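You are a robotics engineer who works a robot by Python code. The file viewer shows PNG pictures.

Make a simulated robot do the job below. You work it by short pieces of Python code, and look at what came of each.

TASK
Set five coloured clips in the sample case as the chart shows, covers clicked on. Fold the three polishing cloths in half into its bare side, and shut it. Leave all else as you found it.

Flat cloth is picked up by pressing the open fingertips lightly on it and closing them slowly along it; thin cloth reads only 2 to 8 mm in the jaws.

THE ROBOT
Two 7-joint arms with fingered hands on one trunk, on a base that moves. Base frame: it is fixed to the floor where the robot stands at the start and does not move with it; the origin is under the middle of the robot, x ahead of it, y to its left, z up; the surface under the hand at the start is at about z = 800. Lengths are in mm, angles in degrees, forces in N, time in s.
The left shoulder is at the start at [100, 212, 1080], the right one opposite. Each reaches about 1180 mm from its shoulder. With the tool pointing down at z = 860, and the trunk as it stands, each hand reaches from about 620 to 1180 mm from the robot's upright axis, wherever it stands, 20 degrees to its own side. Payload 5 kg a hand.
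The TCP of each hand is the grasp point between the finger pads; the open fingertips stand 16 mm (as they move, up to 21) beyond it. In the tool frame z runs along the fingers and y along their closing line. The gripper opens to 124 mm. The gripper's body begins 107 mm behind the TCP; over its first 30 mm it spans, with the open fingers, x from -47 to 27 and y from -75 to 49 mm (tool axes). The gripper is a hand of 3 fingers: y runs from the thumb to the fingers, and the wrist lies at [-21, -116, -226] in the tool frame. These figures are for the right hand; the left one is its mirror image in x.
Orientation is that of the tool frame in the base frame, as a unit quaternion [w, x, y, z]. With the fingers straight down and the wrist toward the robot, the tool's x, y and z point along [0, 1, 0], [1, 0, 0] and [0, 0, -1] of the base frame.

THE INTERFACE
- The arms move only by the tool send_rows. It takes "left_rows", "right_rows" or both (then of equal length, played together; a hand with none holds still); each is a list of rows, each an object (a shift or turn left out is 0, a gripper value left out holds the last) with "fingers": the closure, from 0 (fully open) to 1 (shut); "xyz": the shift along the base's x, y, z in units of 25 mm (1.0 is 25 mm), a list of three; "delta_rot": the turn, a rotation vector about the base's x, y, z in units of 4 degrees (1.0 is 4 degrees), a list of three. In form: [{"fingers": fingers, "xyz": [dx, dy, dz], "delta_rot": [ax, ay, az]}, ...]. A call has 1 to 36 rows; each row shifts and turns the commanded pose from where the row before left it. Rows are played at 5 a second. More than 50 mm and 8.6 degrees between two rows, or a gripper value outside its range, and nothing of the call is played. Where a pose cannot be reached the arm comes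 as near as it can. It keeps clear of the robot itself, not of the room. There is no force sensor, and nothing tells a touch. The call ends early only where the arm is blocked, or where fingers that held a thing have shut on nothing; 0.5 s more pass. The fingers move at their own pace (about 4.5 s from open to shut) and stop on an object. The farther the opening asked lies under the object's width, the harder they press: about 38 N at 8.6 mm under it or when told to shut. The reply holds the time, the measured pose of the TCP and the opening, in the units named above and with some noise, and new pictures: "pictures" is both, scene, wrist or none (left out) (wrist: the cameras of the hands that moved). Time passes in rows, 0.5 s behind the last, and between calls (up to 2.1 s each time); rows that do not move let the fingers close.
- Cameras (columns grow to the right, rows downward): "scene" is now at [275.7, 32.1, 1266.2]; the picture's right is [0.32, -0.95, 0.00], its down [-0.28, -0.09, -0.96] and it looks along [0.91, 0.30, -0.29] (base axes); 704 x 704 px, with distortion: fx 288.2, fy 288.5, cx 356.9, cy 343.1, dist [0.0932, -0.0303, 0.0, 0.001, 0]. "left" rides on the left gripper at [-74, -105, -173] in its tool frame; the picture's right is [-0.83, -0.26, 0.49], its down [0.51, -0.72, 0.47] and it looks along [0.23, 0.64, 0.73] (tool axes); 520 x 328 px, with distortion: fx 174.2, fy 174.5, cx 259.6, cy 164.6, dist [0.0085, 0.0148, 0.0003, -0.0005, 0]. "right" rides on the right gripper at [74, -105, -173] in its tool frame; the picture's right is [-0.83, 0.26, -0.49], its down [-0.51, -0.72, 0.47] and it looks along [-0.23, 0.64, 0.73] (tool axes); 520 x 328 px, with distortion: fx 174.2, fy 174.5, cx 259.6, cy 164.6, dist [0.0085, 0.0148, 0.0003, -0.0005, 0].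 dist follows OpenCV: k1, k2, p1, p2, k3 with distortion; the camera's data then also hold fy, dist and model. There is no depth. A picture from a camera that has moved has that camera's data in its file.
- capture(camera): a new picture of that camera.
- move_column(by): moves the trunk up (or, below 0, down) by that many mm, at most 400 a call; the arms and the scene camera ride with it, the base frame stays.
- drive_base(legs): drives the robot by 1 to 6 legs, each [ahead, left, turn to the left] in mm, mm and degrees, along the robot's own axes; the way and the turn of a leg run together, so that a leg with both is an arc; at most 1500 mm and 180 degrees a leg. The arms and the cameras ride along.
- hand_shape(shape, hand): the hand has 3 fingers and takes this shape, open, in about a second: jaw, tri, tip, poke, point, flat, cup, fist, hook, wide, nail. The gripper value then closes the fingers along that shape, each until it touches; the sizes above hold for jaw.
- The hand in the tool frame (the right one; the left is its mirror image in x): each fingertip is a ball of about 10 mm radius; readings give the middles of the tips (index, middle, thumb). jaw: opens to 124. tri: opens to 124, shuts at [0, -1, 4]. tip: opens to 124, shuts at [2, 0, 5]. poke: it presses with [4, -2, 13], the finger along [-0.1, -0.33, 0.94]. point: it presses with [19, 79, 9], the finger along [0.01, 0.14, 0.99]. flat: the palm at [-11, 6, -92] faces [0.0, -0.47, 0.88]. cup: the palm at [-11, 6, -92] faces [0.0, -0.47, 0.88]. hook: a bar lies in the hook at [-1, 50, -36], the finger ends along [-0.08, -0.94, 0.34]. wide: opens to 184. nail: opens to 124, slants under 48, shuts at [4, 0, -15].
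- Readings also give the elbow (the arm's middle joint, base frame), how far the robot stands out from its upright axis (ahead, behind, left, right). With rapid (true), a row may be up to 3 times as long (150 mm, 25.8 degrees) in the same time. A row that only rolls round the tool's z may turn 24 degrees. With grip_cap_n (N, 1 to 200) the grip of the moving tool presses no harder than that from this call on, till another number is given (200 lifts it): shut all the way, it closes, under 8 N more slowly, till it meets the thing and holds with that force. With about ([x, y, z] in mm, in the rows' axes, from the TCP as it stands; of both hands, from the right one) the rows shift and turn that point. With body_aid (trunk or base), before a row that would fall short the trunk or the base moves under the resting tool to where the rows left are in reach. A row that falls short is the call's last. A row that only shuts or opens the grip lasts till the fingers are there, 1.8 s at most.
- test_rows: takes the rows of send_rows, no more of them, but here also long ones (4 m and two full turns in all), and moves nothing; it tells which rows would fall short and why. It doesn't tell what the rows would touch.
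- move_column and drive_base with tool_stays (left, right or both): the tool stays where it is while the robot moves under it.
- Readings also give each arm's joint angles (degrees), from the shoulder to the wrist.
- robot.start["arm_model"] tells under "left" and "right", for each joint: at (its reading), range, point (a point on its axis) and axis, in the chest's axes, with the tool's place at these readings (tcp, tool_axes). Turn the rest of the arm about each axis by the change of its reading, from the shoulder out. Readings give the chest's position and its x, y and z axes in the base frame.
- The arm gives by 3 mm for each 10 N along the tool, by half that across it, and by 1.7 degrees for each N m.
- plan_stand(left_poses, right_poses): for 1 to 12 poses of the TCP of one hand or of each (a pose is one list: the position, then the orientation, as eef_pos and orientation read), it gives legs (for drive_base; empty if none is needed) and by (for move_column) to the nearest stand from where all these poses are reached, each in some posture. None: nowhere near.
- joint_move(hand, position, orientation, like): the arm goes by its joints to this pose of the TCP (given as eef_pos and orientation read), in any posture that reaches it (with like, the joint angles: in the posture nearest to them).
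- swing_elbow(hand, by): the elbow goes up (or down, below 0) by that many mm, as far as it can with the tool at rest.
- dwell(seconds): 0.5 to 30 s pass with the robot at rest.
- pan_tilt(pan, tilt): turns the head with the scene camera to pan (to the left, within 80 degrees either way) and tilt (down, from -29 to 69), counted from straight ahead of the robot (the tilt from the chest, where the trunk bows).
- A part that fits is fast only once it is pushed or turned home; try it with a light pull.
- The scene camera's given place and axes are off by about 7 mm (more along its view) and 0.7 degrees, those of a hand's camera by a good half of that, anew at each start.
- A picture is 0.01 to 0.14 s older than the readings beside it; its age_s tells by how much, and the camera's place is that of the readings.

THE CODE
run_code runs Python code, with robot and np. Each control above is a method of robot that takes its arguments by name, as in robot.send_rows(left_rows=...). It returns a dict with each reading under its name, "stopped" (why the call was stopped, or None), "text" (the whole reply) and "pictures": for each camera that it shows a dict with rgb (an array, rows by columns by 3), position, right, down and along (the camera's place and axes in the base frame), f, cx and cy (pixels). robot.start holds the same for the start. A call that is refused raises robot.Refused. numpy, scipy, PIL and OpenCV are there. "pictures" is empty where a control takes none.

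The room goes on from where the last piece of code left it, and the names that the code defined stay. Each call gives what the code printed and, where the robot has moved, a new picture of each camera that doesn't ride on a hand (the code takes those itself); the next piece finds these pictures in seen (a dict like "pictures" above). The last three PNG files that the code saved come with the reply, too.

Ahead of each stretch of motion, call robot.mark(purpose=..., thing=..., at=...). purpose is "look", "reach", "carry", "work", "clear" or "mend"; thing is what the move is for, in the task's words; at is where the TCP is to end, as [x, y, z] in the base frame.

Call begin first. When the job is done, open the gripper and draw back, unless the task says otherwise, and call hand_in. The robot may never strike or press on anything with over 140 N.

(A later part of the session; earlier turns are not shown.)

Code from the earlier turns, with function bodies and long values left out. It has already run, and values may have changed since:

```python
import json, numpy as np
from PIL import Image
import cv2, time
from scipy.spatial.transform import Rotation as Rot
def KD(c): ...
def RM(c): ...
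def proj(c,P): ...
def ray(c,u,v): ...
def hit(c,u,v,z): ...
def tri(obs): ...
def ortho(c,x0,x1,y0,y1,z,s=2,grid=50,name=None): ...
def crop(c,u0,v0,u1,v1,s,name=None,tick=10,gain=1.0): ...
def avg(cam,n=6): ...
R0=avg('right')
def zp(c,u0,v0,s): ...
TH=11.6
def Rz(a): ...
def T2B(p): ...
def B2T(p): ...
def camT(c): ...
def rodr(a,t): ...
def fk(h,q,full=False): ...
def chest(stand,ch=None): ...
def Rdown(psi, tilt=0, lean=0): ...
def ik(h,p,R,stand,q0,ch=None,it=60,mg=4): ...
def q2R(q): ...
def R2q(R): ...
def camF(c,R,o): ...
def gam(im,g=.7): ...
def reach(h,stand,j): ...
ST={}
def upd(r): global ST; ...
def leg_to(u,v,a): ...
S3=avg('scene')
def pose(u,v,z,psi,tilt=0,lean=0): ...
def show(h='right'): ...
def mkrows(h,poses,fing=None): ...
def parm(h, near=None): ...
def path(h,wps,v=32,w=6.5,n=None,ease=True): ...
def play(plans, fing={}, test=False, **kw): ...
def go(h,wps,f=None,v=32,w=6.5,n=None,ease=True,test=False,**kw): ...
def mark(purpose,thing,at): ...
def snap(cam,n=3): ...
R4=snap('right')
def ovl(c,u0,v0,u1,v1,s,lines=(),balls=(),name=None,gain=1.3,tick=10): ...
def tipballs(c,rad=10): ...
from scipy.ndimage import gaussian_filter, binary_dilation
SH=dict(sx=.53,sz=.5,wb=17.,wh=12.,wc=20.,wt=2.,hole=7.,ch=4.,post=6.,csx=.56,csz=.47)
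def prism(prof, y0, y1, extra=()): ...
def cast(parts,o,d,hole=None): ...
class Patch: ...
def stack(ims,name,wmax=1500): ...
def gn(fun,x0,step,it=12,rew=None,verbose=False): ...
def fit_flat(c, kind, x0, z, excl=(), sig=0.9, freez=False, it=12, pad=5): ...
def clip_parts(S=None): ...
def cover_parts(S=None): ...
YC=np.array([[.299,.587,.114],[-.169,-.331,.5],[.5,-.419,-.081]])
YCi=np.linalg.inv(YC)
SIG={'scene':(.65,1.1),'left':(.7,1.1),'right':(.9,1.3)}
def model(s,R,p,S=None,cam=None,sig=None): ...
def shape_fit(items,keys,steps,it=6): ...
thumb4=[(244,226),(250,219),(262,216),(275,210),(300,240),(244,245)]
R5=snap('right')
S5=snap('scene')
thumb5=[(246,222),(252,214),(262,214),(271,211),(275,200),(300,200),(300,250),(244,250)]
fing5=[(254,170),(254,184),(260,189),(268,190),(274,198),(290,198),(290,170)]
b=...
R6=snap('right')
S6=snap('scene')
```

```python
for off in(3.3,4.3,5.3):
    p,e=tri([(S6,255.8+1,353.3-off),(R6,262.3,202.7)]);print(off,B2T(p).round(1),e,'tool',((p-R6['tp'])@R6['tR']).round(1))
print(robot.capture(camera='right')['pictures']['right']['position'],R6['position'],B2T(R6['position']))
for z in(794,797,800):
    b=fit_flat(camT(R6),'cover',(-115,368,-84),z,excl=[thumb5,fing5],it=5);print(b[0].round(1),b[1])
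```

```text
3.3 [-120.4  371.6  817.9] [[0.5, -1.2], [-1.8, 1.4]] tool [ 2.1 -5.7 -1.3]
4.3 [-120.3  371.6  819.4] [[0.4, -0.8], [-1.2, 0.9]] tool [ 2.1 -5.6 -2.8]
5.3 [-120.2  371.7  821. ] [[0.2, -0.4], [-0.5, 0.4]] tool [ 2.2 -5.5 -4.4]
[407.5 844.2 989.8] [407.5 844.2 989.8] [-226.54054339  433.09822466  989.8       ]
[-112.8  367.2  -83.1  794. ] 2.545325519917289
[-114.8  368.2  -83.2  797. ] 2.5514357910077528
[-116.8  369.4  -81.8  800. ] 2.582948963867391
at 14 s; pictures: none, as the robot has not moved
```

```python
r=go('right',[(-117,376.5,818.5,6)],n=1)
R7a=snap('right')
def grip(h,f,n=1,**kw):
    r=upd(robot.send_rows(**{h+'_rows':[{'fingers':f}]+[{}]*(n-1)},**kw));show(h);return r
r=grip('right',1.0,grip_cap_n=25)
R7=snap('right');S7=snap('scene')
a=ovl(R7a,220,160,300,250,9,balls=tipballs(R7a),gain=1.6);b=ovl(R7,220,160,300,250,9,balls=tipballs(R7),gain=1.6)
Image.fromarray(np.hstack([a,b])).save('a.png')
ovl(S7,205,305,295,385,10,balls=tipballs(S7),name='b.png',gain=1.6)
```

```text
right at [-116.2  376.5  817.3] psi 6.0 meas-cmd [ 0.8  0.  -1.2] [ 0.  -0.2  0. ] grip 43.3 [[7.3, 31.3, 5.1], [-15.1, 30.8, 5.3], [-0.1, -31.5, 3.1]] q [124.1, 10.1, -92.3, 102.6, 50.2, -88.5, 91.5] t 14.5
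right at [-116.2  376.   817.8] psi 6.0 meas-cmd [ 0.8 -0.5 -0.7] [-0.1 -0.1  0. ] grip 12.5 [[8.5, 14.5, 4.8], [-15.4, 14.3, 4.9], [-0.8, -18.5, 2.9]] q [124.1, 10.1, -92.3, 102.6, 50.1, -88.5, 91.5] t 16.6
at 17 s; pictures: scene, a.png, b.png
```

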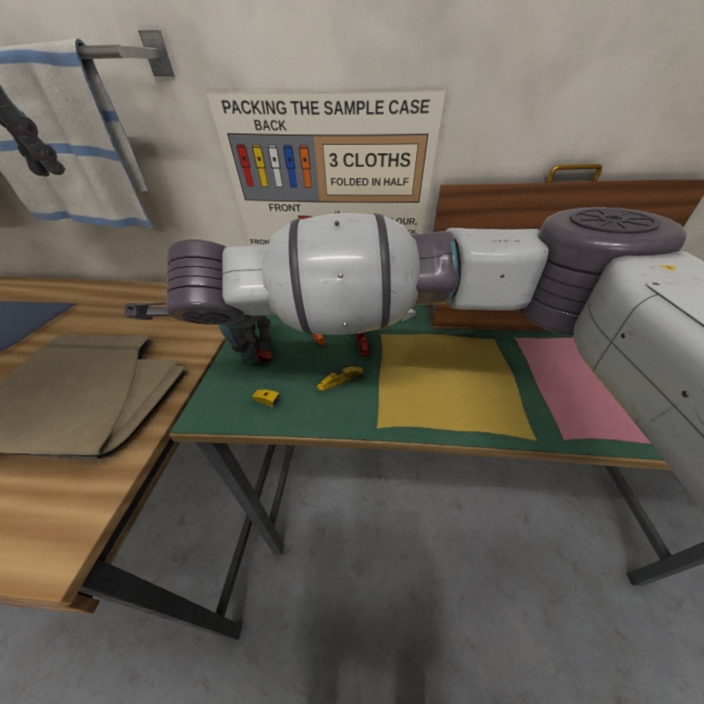

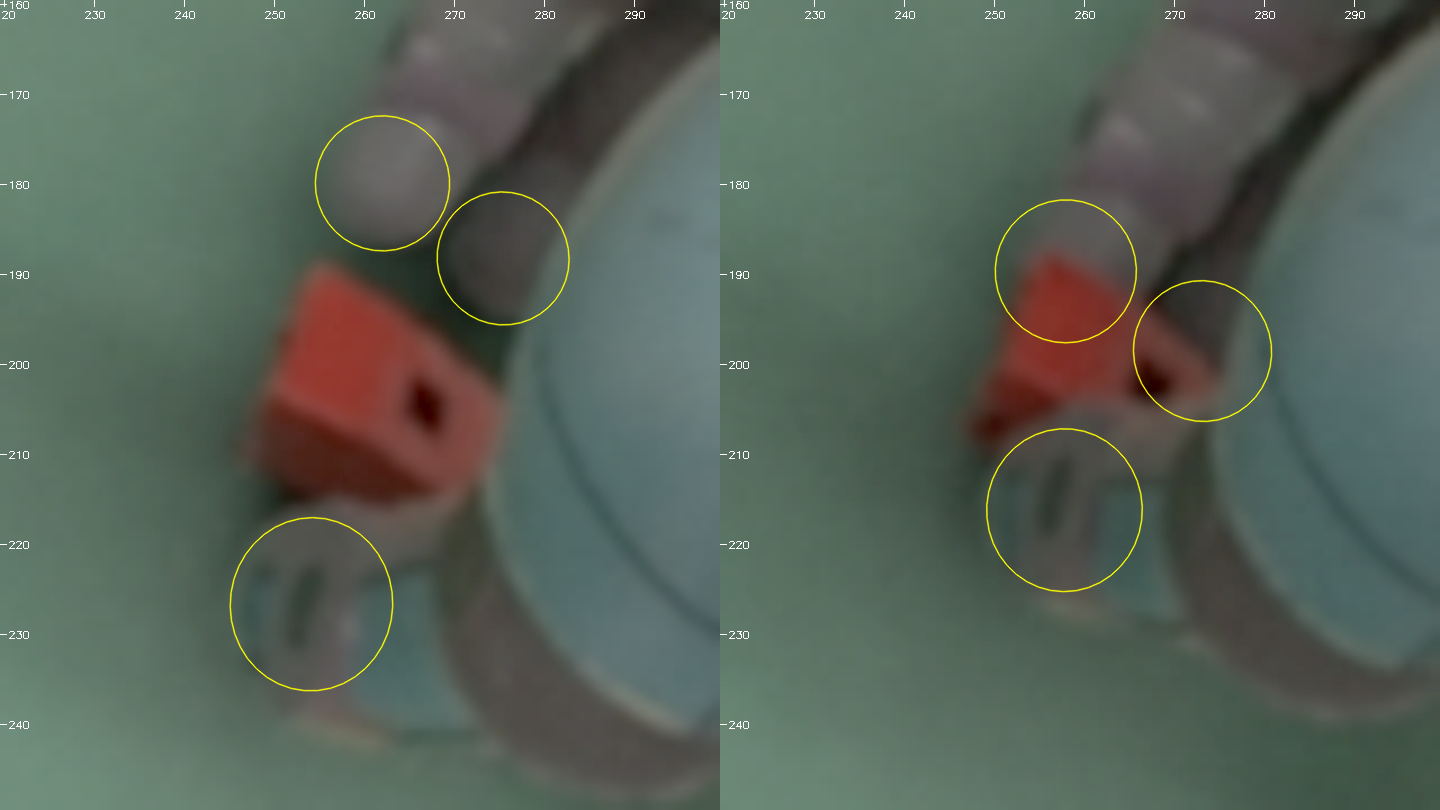

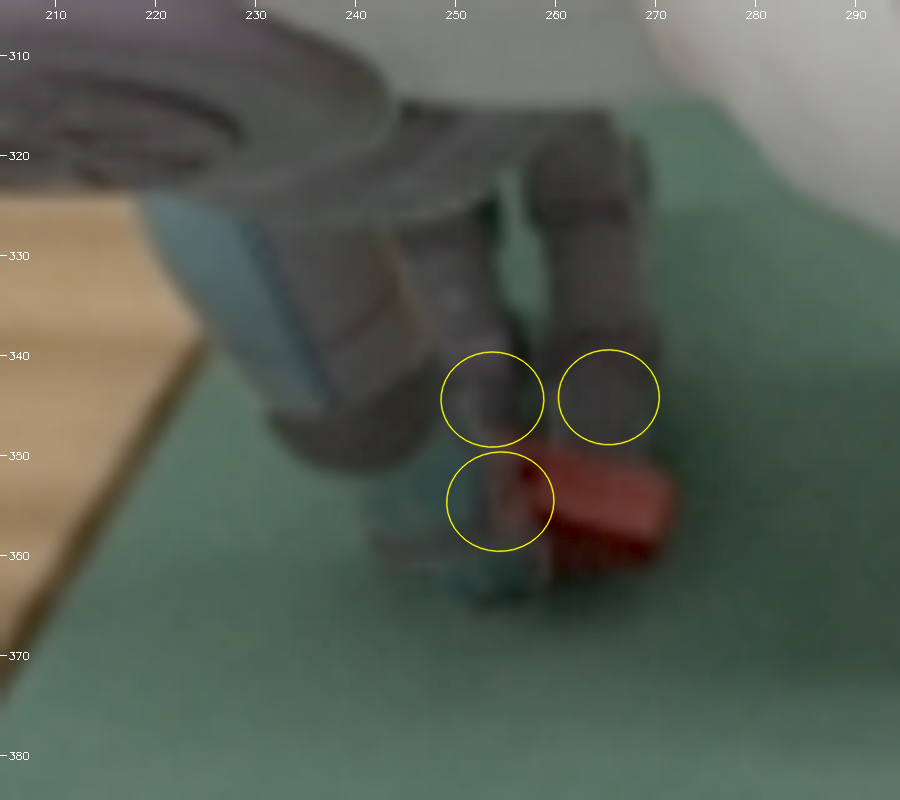

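```python
def Rtool_obj(e): 
    # object axes in the tool frame: x=back=-tool x, z=up=-tool z, y=tool y ; e=(roll,pitch,yaw) about the object's axes
    return np.diag([-1.,1,-1])@Rot.from_euler('xyz',e,degrees=True).as_matrix()
def camTool(c): return camF(c,c['tR'],c['tp'])
def fit_hand(c,kind,x0,excl,free=(0,1,2,3,4,5),prior=None,it=10,pad=4):
    ct=camTool(c);x=np.array(x0,float);free=list(free)
    for rep in range(2):
        pt=Patch(ct,kind,Rtool_obj(x[3:]),x[:3],excl=excl,pad=pad+1-rep,bg=1)
        def f(y):
            z=x.copy();z[free]=y;r=pt.model(Rtool_obj(z[3:]),z[:3])
            if prior: r=np.r_[r,[(z[i]-m)/s*8 for i,(m,s) in prior.items()]]
            return r
        y,e,sd=gn(f,x[free],np.array([.3,.3,.4,1.2,1.2,1.2])[free],it,pt.reweight);x[free]=y
    return x,e,sd,pt
thumb7=[(249,211),(256,205),(262,203),(272,204),(274,196),(300,200),(300,250),(244,250)]
fing7=[(251,170),(252,185),(256,185.5),(264,189),(274,199),(290,198),(290,170)]
xa=fit_hand(R7a,'cover',(-6,-4,16,0,0,0),[thumb5,fing5],free=(0,1,3,4,5));print(xa[0].round(1),xa[1],xa[2].round(2))
xb=fit_hand(R7,'cover',(-6,-2,16,0,0,0),[thumb7,fing7],free=(0,1,3,4,5));print(xb[0].round(1),xb[1],xb[2].round(2))
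stack([xa[3].view(10),xb[3].view(10)],'a.png')
Image.fromarray(np.hstack([crop(R7a,238,178,283,223,16,gain=1.8,tick=5),crop(R7,238,178,283,223,16,gain=1.8,tick=5)])).save('b.png')
S7a=S6
Image.fromarray(np.hstack([crop(S3,238,338,280,372,16,gain=1.8,tick=5),crop(S7,238,338,280,372,16,gain=2.2,tick=5)])).save('c.png')
```

```text
[-6.  -1.  16.   3.1  1.4  3.4] 2.4419647980100616 [0.32 0.21 0.75 0.96 0.66]
[-5.   1.7 16.   1.6  4.7  3.7] 2.119793572743135 [0.3  0.38 1.34 0.95 0.79]
at 17 s; pictures: a.png, b.png, c.png
```

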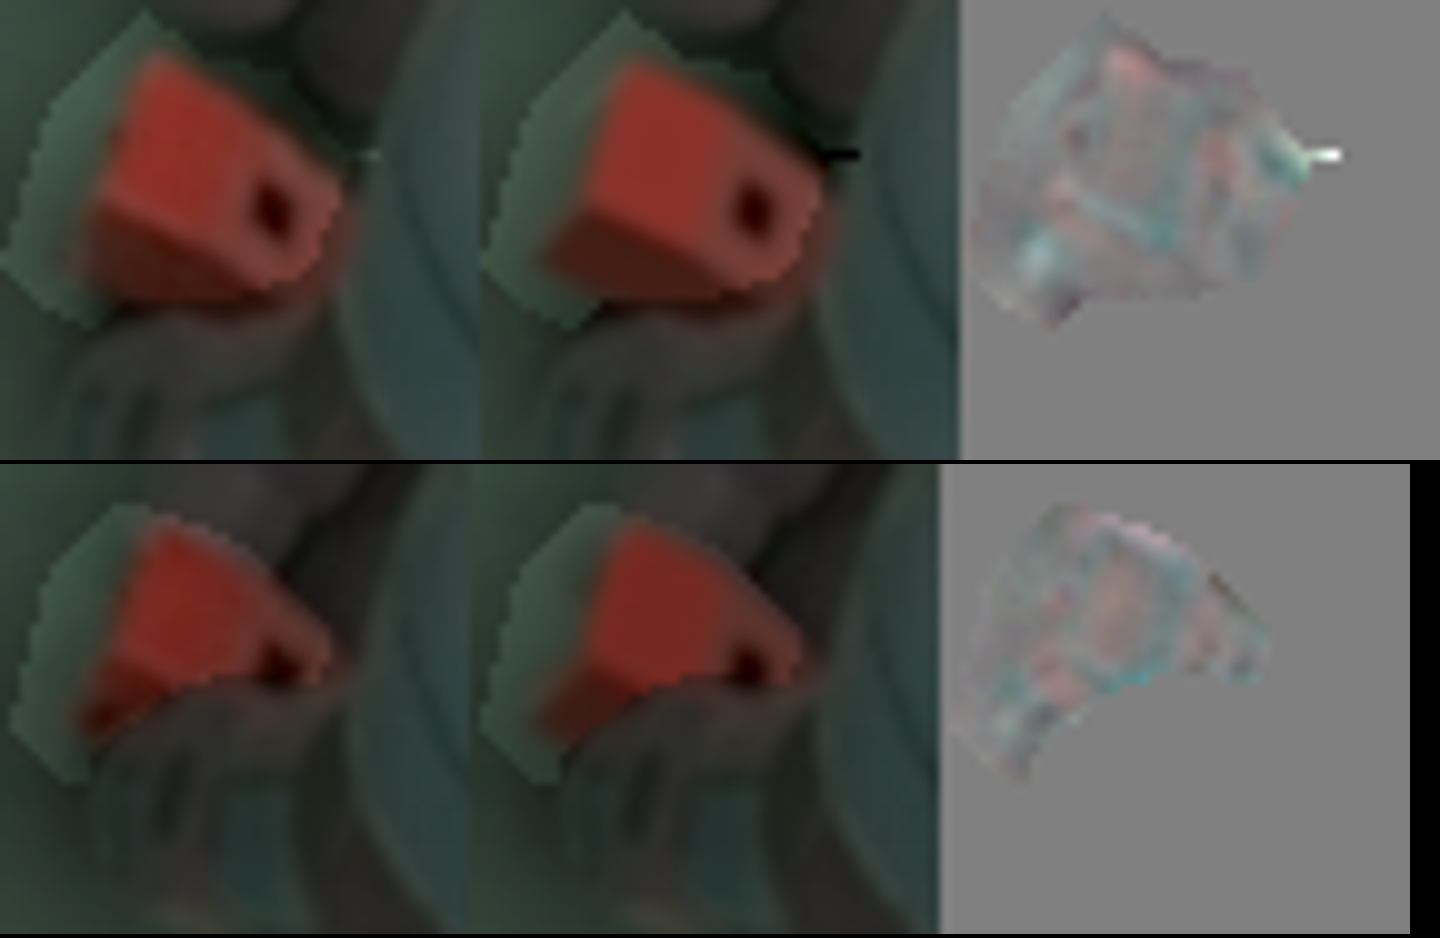

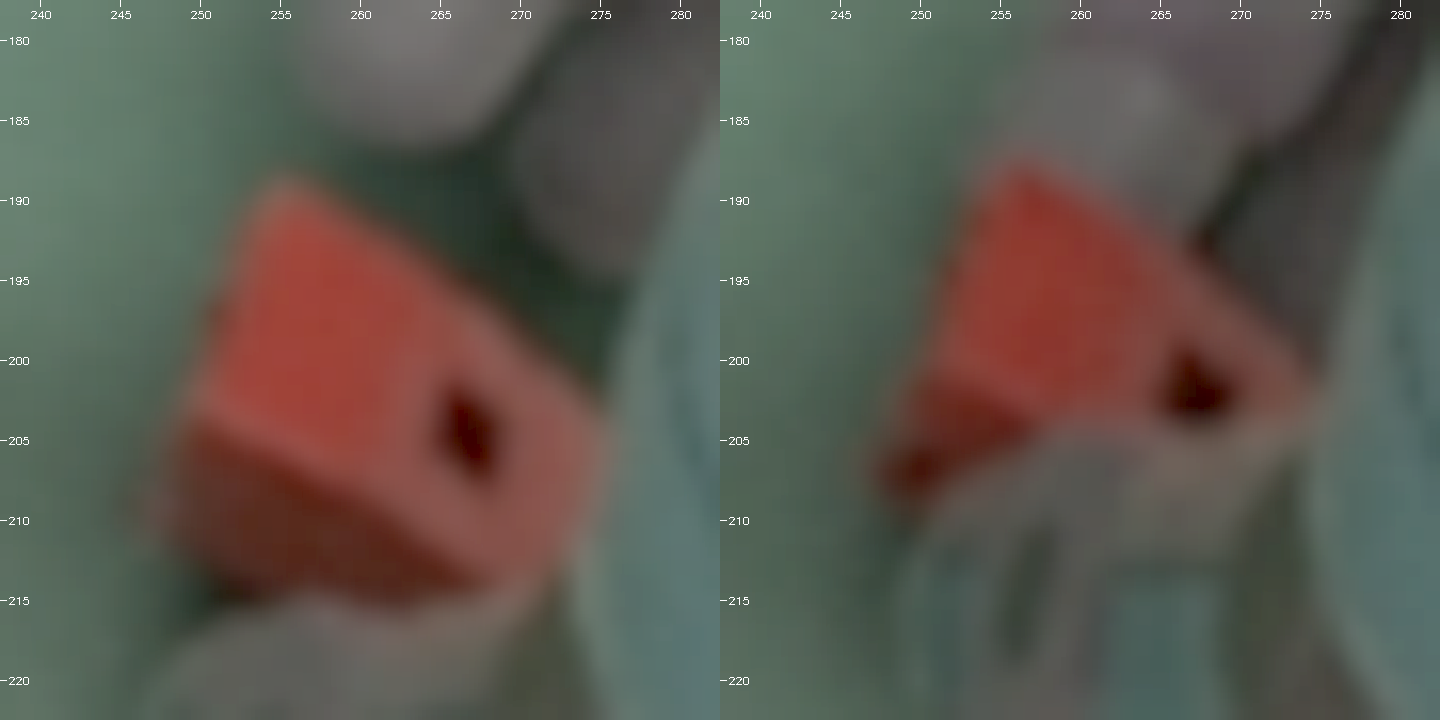

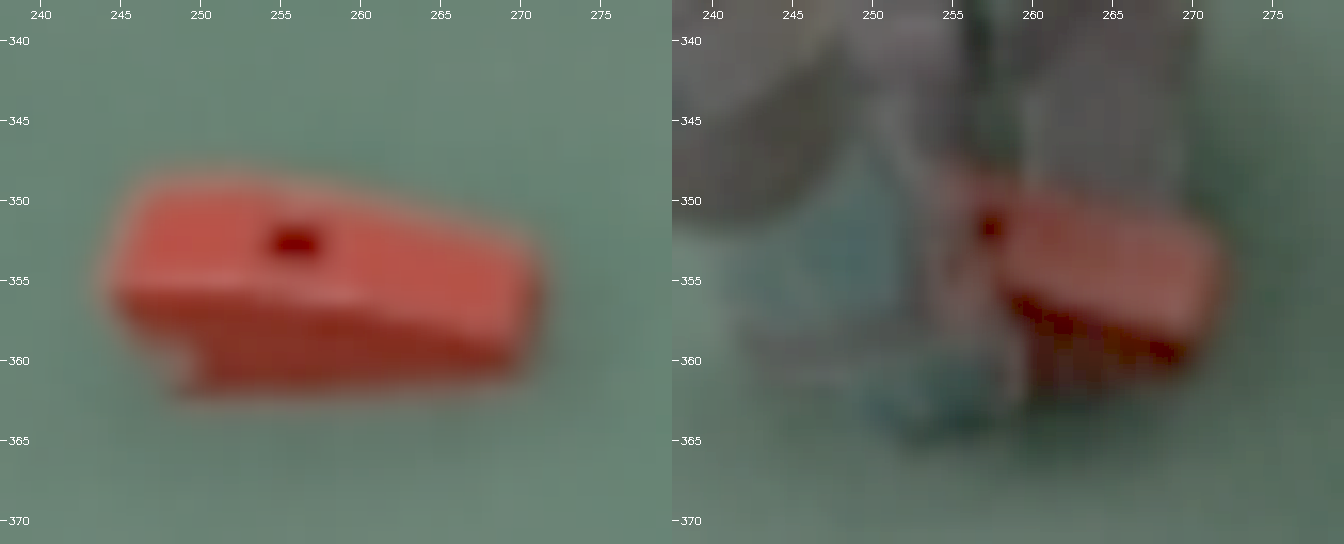

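```python
wp=[(-116,372,850,2),(-90,260,885,-38),(-65.5,154.7,862,-77.5)]
go('right',wp,test=True)
mark('carry','red cover',(-65.5,154.7,824))
r=go('right',wp)
R8=snap('right');S8=snap('scene');L8=snap('left')
ovl(R8,180,140,310,260,10,balls=tipballs(R8),name='a.png',gain=1.6)
ovl(S8,315,280,415,380,10,balls=tipballs(S8),name='b.png',gain=1.6)
```

```text
16 rows: every row is in reach
right fingertips at the last pose, as now bent (base frame): [[635.0, 594.0, 856.0], [614.0, 585.0, 856.0], [614.0, 620.0, 858.0]]
right at [-65.2 154.  861.8] psi -77.4 meas-cmd [ 0.3 -0.7 -0.2] [ 0.2  0.  -0.1] grip 12.5 [[8.5, 14.5, 4.8], [-16.0, 13.8, 5.3], [0.2, -18.6, 2.4]] q [146.7, 14.1, -114.8, 94.6, 93.3, -103.2, 154.8] t 20.2
at 20 s; pictures: scene, a.png, b.png
```

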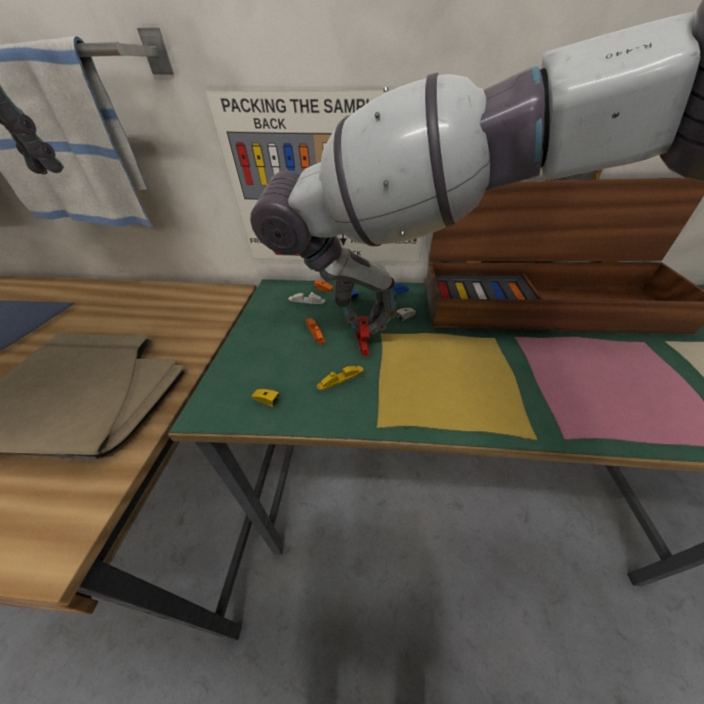

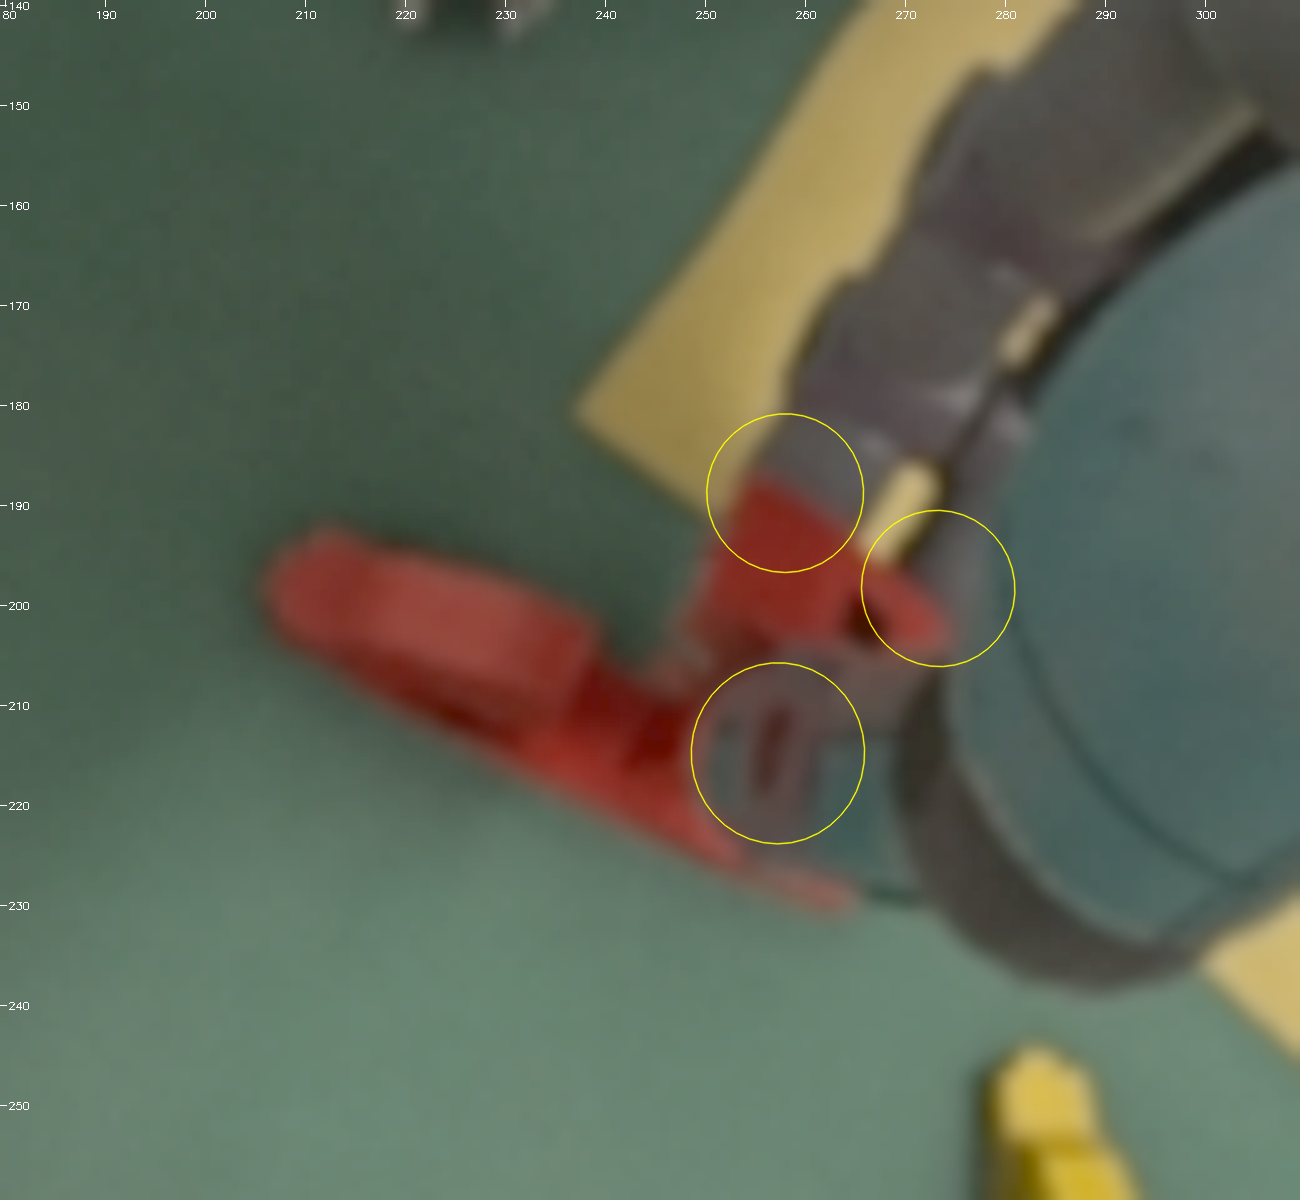

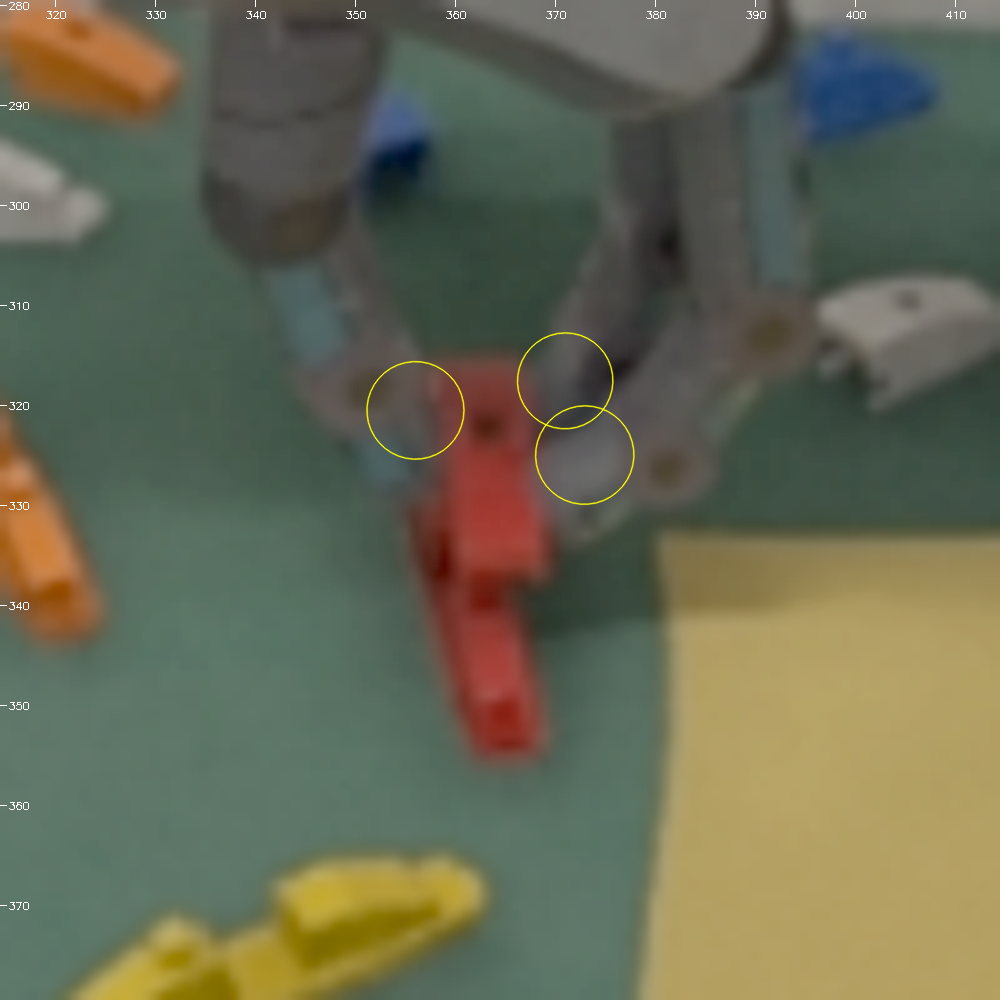

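```python
handex=[(241,203),(247,196),(250,183),(300,183),(300,240),(268,240),(266,228),(255,224),(249,218),(247,210),(241,208)]
for z in(798,801,804):
    a=fit_flat(camT(R8),'clip',(-70,152,-167),z,excl=[handex],it=6);print(a[0].round(1),round(a[1],2),a[2].round(2))
a2=fit_flat(camT(R8),'clip',(-70,152,-167),801,excl=[handex],it=6,freez=True);print('free',a2[0].round(1),a2[2].round(2))
ex8=[[(240,208),(250,208),(256,204),(262,203),(272,205),(275,196),(300,200),(300,250),(240,250)],[(225,170),(252,192),(253,185.5),(256,185.5),(264,191),(274,199),(290,198),(290,170)],[(230,198),(243,203),(243,212),(230,212)]]
xb=fit_hand(R8,'cover',(-5,1.7,16,0,3,1),ex8,free=(0,1,3,4,5),prior={3:(0,3),4:(2,3),5:(1,2)});print(xb[0].round(1),xb[1],xb[2].round(2))
stack([a[3].view(7),xb[3].view(10)],'a.png')
# scene: clip alone was fitted in S3; cover hole in S8
p,e=tri([(S8,363.2,322.0),(R8,265.8,201.3)]);print('hole raw',B2T(p),e)
cs=camT(S8)
for nm,(u,v) in dict(hole=(363.2,322.0),post=(363.0,338.3)).items():
    for z in((855,) if nm=='hole' else (819,)): print(nm,hit(cs,u,v,z).round(1))
Rr=S8['tR'];F=np.stack([-Rr[:,2],-Rr[:,1],np.cross(Rr[:,2],Rr[:,1])],1)
Image.fromarray(gam(ortho(camF(S8,F,S8['tp']+[0,0,-9]),-40,130,-100,100,0,s=6,grid=10),.6)).save('b.png')
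crop(S8,345,305,385,362,20,'c.png',gain=1.8,tick=5)
```

```text
[ -76.   150.9 -165.2  798. ] 3.03 [0.14 0.15 0.22]
[ -75.6  152.2 -165.   801. ] 3.03 [0.14 0.15 0.22]
[ -75.3  153.5 -164.9  804. ] 3.06 [0.14 0.14 0.2 ]
free [ -76.4  146.9 -165.5  789.4] [0.25 0.17 0.23 1.4 ]
[-2.6  1.4 16.   6.5  6.2  1.8] 2.7813249544504273 [0.31 0.32 1.03 0.88 0.75]
hole raw [-70.66350675 154.56583974 860.1       ] [[1.3, -0.9], [-0.8, 2.7]]
hole [-67.3 157.4 855. ]
post [-77.4 156.8 819. ]
at 20 s; pictures: a.png, b.png, c.png
```

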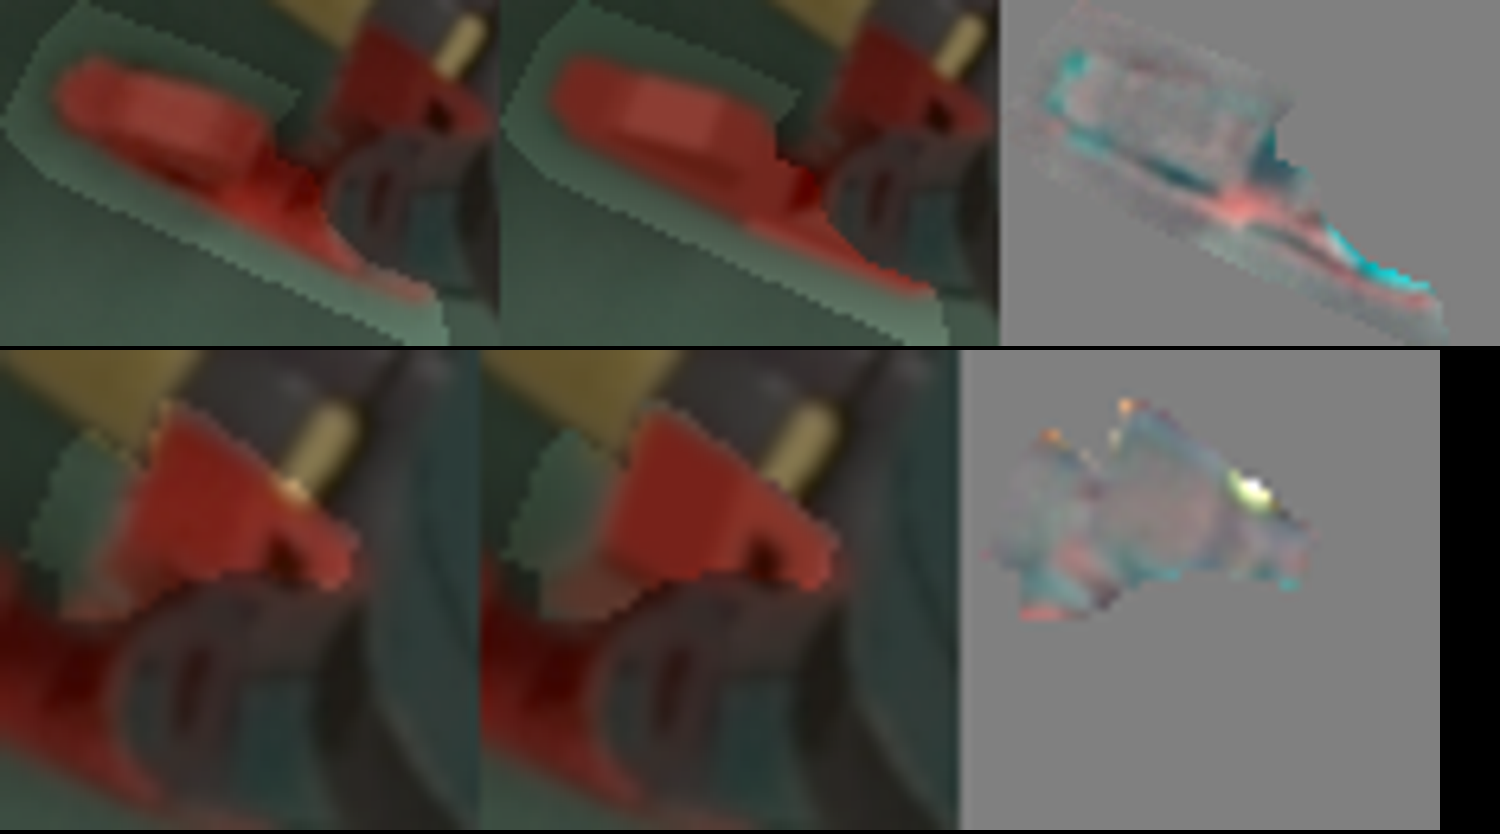

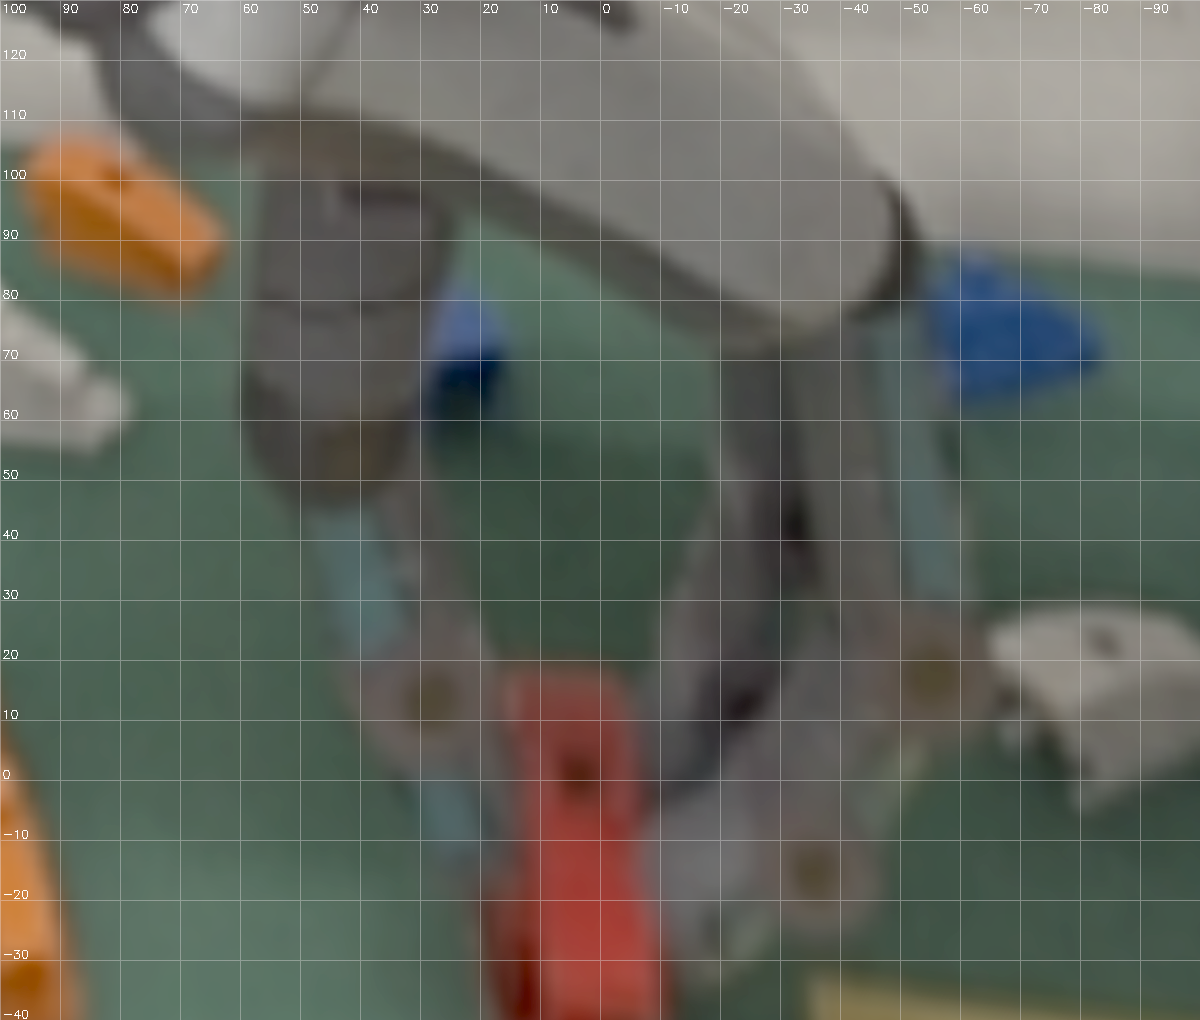

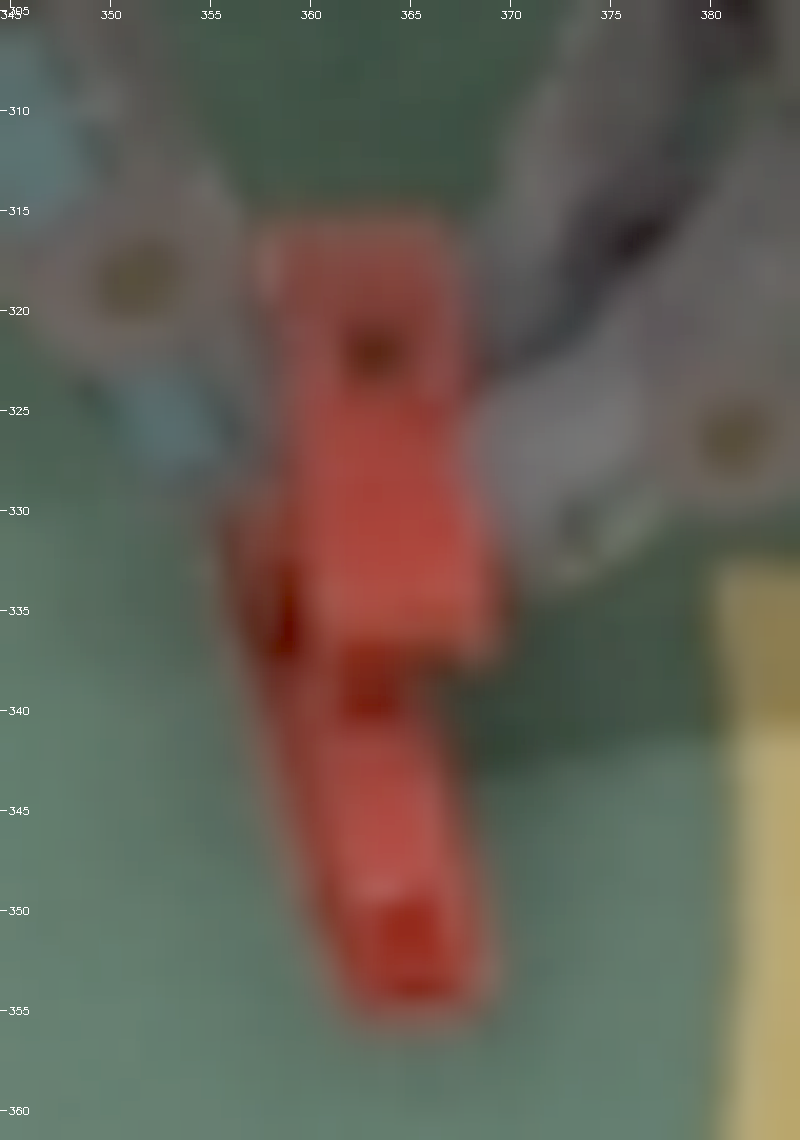

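```python
cts=[camTool(c) for c in(R0,R4,R5,R6,R7a,R7,R8)]
print(np.array([c['position'] for c in cts]).round(1));print(np.array([c['along'] for c in cts]).round(3))
CT={k:np.mean([c[k] for c in cts],0) for k in('position','right','down','along')}
def camTool(c):
    if c['cam']=='right': return dict(c,**CT)
    return camF(c,c['tR'],c['tp'])
def toolpose(c):
    # tool pose that goes with a right-hand picture
    Rc=RM(c).T@RM(CT);return np.array(c['position'])-Rc@CT['position'],Rc
class Multi(Patch):
    def __init__(s,c,objs,pad=4,excl=(),ss=4,bg=1,auto=None):
        s.c=c;s.ss=ss;s.kinds=[o[0] for o in objs];H,W=c['rgb'].shape[:2]
        uvs=[proj(c,np.vstack([v for _,v in PARTS[k]()])@R.T+p) for k,R,p in objs];uv=np.vstack(uvs)
        s.u0,s.v0=np.maximum(0,np.floor(uv.min(0)-pad)).astype(int);s.u1,s.v1=np.minimum([W,H],np.ceil(uv.max(0)+pad+1)).astype(int)
        h,w=s.v1-s.v0,s.u1-s.u0;s.h,s.w=h,w
        U,Vv=np.meshgrid(s.u0-.5+(np.arange(w*ss)+.5)/ss,s.v0-.5+(np.arange(h*ss)+.5)/ss)
        rs=np.random.RandomState(0);U=U+rs.uniform(-.5,.5,U.shape)/ss;Vv=Vv+rs.uniform(-.5,.5,U.shape)/ss
        K,D=KD(c);xy=cv2.undistortPointsIter(np.stack([U.ravel(),Vv.ravel()],1)[:,None],K,D,None,None,(3,20,1e-9))[:,0]
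        s.dc=np.c_[xy,np.ones(len(xy))];s.img=c['rgb'][s.v0:s.v1,s.u0:s.u1].astype(float);m=np.zeros((h,w),np.uint8)
        for q in uvs: cv2.fillConvexPoly(m,cv2.convexHull((q-[s.u0,s.v0]).round().astype(np.int32)),1)
        m=binary_dilation(m,iterations=pad).astype(np.uint8)
        s.pix=((np.arange(h*ss)//ss)[:,None]*w+(np.arange(w*ss)//ss)[None]).ravel();s.act=(m.ravel()>0)[s.pix]
        for poly in excl: cv2.fillPoly(m,[(np.array(poly)-[s.u0,s.v0]).round().astype(np.int32)],0)
        s.m=m>0;yy,xx=np.mgrid[:h,:w];xx=(xx-w/2)/w;yy=(yy-h/2)/h
        s.B=[xx*0+1,xx,yy]+([xx*xx,xx*yy,yy*yy] if bg>1 else []);s.wt=np.ones(s.m.sum());s.cache={}
    def model(s,poses,shift=(0,0,0),S=None):
        c=s.c;d0=s.dc[s.act]@RM(c);lab=np.zeros(len(d0),int);tb=np.full(len(d0),np.inf);n=1
        for i,(k,(R,p)) in enumerate(zip(s.kinds,poses)):
            o=R.T@(np.array(c['position'])+shift-p);key=(o.tobytes(),R.tobytes(),str(S or SH))
            if s.cache.get(i,(None,))[0]!=key: s.cache[i]=(key,cast(PARTS[k](S),o,d0@R,(S or SH)['hole'] if k=='cover' else None))
            l,nn,t=s.cache[i][1];m=t<tb;tb[m]=t[m];lab[m]=l[m]+n-1;n+=nn-1
        L=np.zeros(len(s.pix),int);L[s.act]=lab
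        M=np.bincount(L*s.h*s.w+s.pix,minlength=n*s.h*s.w).reshape(n,s.h,s.w)/s.ss**2
        use=[k for k in range(1,n) if M[k].sum()>0];mm=s.m.ravel();Y=s.img.reshape(-1,3)@YC.T;pr=np.zeros_like(Y)
        sh=gaussian_filter(1-M[0],3.,mode='nearest')
        for sg,ch in zip(SIG[c['cam']],([0],[1,2])):
            G_=gaussian_filter(M[[0]+use],(0,sg,sg),mode='nearest');fg=1-G_[0]
            cols=[fg]+[(1-fg)*b for b in s.B]+[(1-fg)*sh]+list(G_[1:])
            A=np.stack([x.ravel() for x in cols],1);Aw=A[mm]*s.wt[:,None]
            lam=np.r_[1e-6,[1e-6]*3,[1e-2]*(len(s.B)-3),.05,[.05 if len(ch)==1 else .5]*len(use)]
            pr[:,ch]=A@np.linalg.solve(Aw.T@Aw+np.diag(lam),Aw.T@(Y[mm][:,ch]*s.wt[:,None]))
        s.pred=(pr@YCi.T).reshape(s.h,s.w,3);s.raw=(pr-Y)[mm]*[1.5,1,1]
        return (s.raw*s.wt[:,None]).ravel()
PARTS={'clip':clip_parts,'cover':cover_parts}
def wire(kind,R,p):
    out=[]
    for pl,v in PARTS[kind]()[:(4 if kind=='clip' else 2)]:
        n=len(v)//2;a=v[0::2];b=v[1::2]
        for q in(a,b): out.append(np.vstack([q,q[:1]])@R.T+p)
    if kind=='cover':
        h=SH['hole']/2;out.append(np.array([[-h,-h,18],[h,-h,16.2],[h,h,16.2],[-h,h,18],[-h,-h,18]])@R.T+p)
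    return out
def joint(Rp,Sp,cov0,clip0,exR,exS,prior,it=8):
    # cov0: cover in tool frame (x,y,z,roll,pitch,yaw); clip0: (u,v,z,heading) in case axes
    tp,tR=toolpose(Rp);tpT=B2T(tp);tRT=Rz(-TH)@tR;cR=camT(Rp);cS=camT(Sp);sr,sd=np.array(cS['right']),np.array(cS['down'])
    def P_(x): return [(tRT@Rtool_obj(x[3:6]),tpT+tRT@x[:3]),(Rz(x[9]),x[6:9].copy())]
    x=np.r_[cov0,clip0,SHIFT].astype(float);sh=lambda x:sr*x[10]+sd*x[11]
    for rep in range(2):
        ob=[(k,)+q for k,q in zip(('cover','clip'),P_(x))]
        a=Multi(cR,ob,excl=exR,pad=4);b=Multi(dict(cS,position=cS['position']+sh(x)),ob,excl=exS,pad=4-rep);b.c=cS
        f=lambda x:np.r_[a.model(P_(x)),b.model(P_(x),sh(x)),[(x[i]-m)/s*8 for i,(m,s) in prior.items()]]
        x,e,sdv=gn(f,x,[.3,.3,.4,1.2,1.2,1.2,.3,.3,.4,.6,.4,.4],it,lambda:(a.reweight(),b.reweight()))
    (Rc,pc),(Rk,pk)=P_(x)
    print('cover in tool',x[:6].round(1),'clip',x[6:10].round(1),'scene shift',x[10:].round(1),'rms %.2f'%e,'sd',sdv.round(1))
    print('cover in clip axes',((pc-pk)@Rk).round(1),Rot.from_matrix(Rk.T@Rc).as_euler('xyz',degrees=True).round(1),'hole',((pc+Rc@[0,0,17]-pk)@Rk).round(1))
    return x,a,b
cS=camT(S8);print(np.array([6.5,-4.3,9])@np.array([cS['right'],cS['down']]).T);SHIFT=[4.,-9.]
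exR8=[[(249,211),(256,205),(262,203),(272,205),(275,196),(300,200),(300,250),(268,240),(268,229),(256,226),(250,221),(248,216)],[(225,170),(252,193),(253,185.5),(256,185.5),(264,191),(267,195),(274,199),(290,198),(290,170)]]
exS8=[[(340,300),(357,312),(357,320),(359,327),(356,330),(340,332)],[(368,305),(368,320),(367,327),(370,333),(371,336),(390,336),(390,305)]]
x8,a,b=joint(R8,S8,(-3,1.4,16,0,4,1),(-75.5,152,801,-166),exR8,exS8,{2:(16,.5),3:(0,4),4:(2,5),5:(1,3)})
stack([a.view(6),b.view(10)],'a.png')
```

```text
[[  74.6 -104.6 -173.4]
 [  74.6 -104.8 -173.5]
 [  74.5 -104.7 -173.6]
 [  74.2 -104.4 -173.5]
 [  74.1 -104.8 -173.6]
 [  74.1 -104.6 -173.6]
 [  73.4 -105.4 -173.3]]
[[-0.232  0.642  0.731]
 [-0.233  0.642  0.731]
 [-0.232  0.641  0.732]
 [-0.232  0.641  0.732]
 [-0.231  0.642  0.731]
 [-0.231  0.642  0.731]
 [-0.23   0.642  0.732]]
[  4.70514397 -10.84492347]
cover in tool [-3.   1.8 16.9  1.7  4.2 -1.9] clip [ -75.8  151.6  798.9 -165.6] scene shift [ 5.1 -5.5] rms 3.30 sd [0.2 0.3 0.3 0.9 0.7 0.6 0.1 0.2 0.4 0.2 0.2 0.3]
cover in clip axes [-7.5  1.2 45.6] [ 1.4  4.3 -3.6] hole [-6.2  0.7 62.6]
at 20 s; pictures: a.png
```

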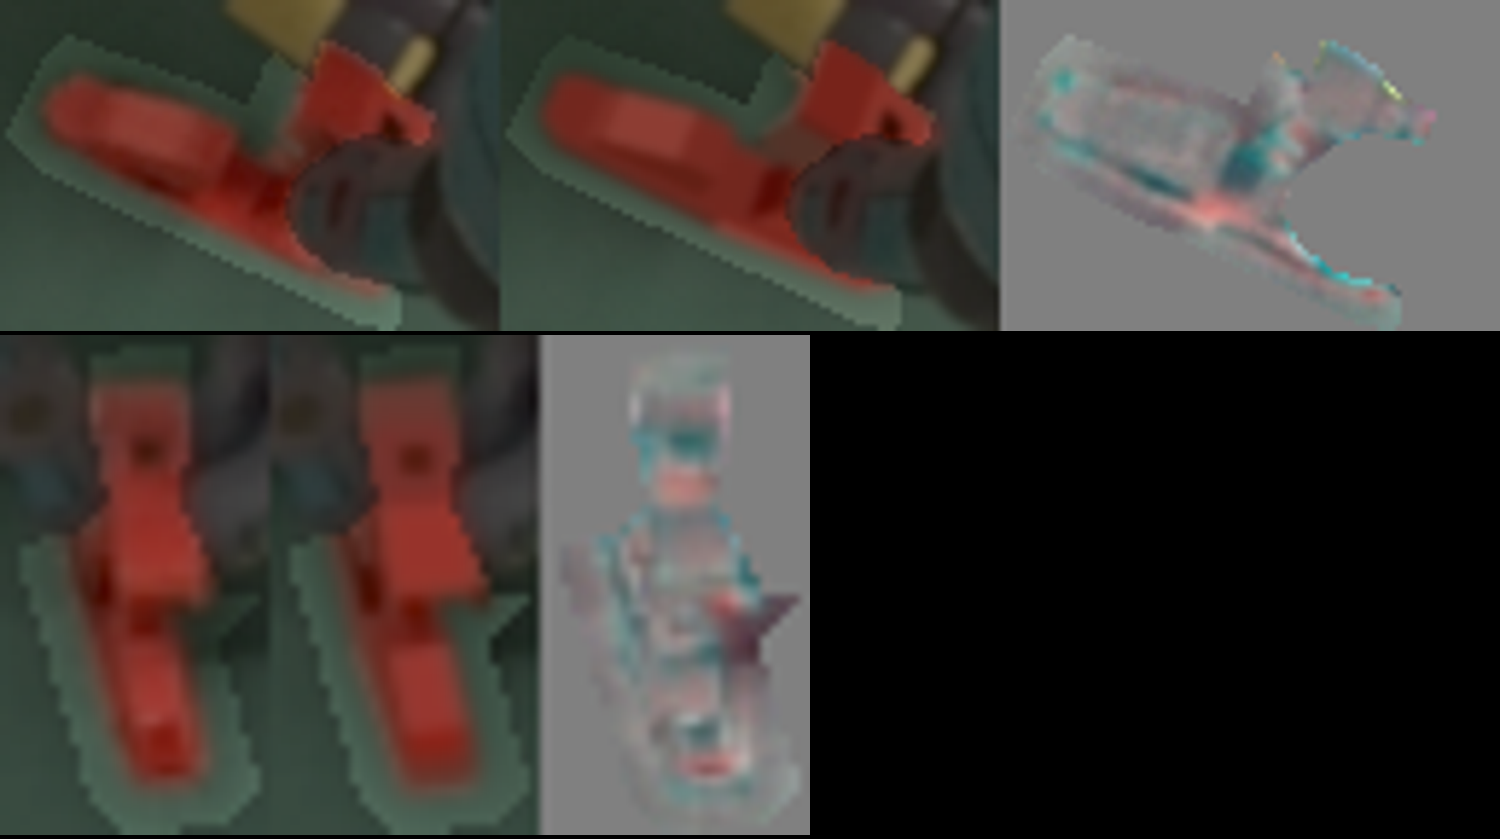

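```python
def tool_for(cov,clip,h,near,dx=0,dy=0):
    Rk=Rz(clip[3]);pk=np.array(clip[:3])+Rk@[dx,dy,h];Rt=Rk@Rtool_obj(cov[3:]).T;pt=pk-Rt@np.array(cov[:3])
    M=Rt@np.array([[0,1,0],[1,0,0],[0,0,-1.]]).T;a,b,c=Rot.from_matrix(M).as_euler('ZYX',degrees=True)
    return np.r_[pt,near+(a-near+180)%360-180,b,c]
cov=(-3,1.8,16.9,0,4,-0.5);clp=(-76.3,151.5,799,-165.8)
w=tool_for(cov,clp,24,-77);print(w.round(1))
w0=tool_for(cov,clp,36,-77)
r=go('right',[w0,w],v=10)
R9=snap('right');S9=snap('scene')
tp,tR=toolpose(R9);tpT=B2T(tp);tRT=Rz(-TH)@tR
W=wire('cover',tRT@Rtool_obj(cov[3:]),tpT+tRT@cov[:3])+wire('clip',Rz(clp[3]),np.array(clp[:3]))
a=ovl(camT(R9),205,170,285,235,12,gain=1.7);b=ovl(camT(R9),205,170,285,235,12,lines=W,gain=1.7)
Image.fromarray(np.vstack([a,b])).save('a.png')
crop(S9,345,315,385,362,20,'c.png',gain=1.8,tick=5)
```

```text
[-72.7 154.3 839.7 -75.3   0.   -4. ]
right at [-72.1 154.1 839.6] psi -75.3 meas-cmd [ 0.6 -0.1 -0.1] [-0. -0.  0.] grip 12.5 [[8.5, 14.5, 4.8], [-16.0, 13.8, 5.3], [0.2, -18.6, 2.4]] q [144.7, 13.5, -115.1, 93.5, 93.6, -103.7, 151.3] t 21.4
at 21 s; pictures: scene, a.png, c.png
```

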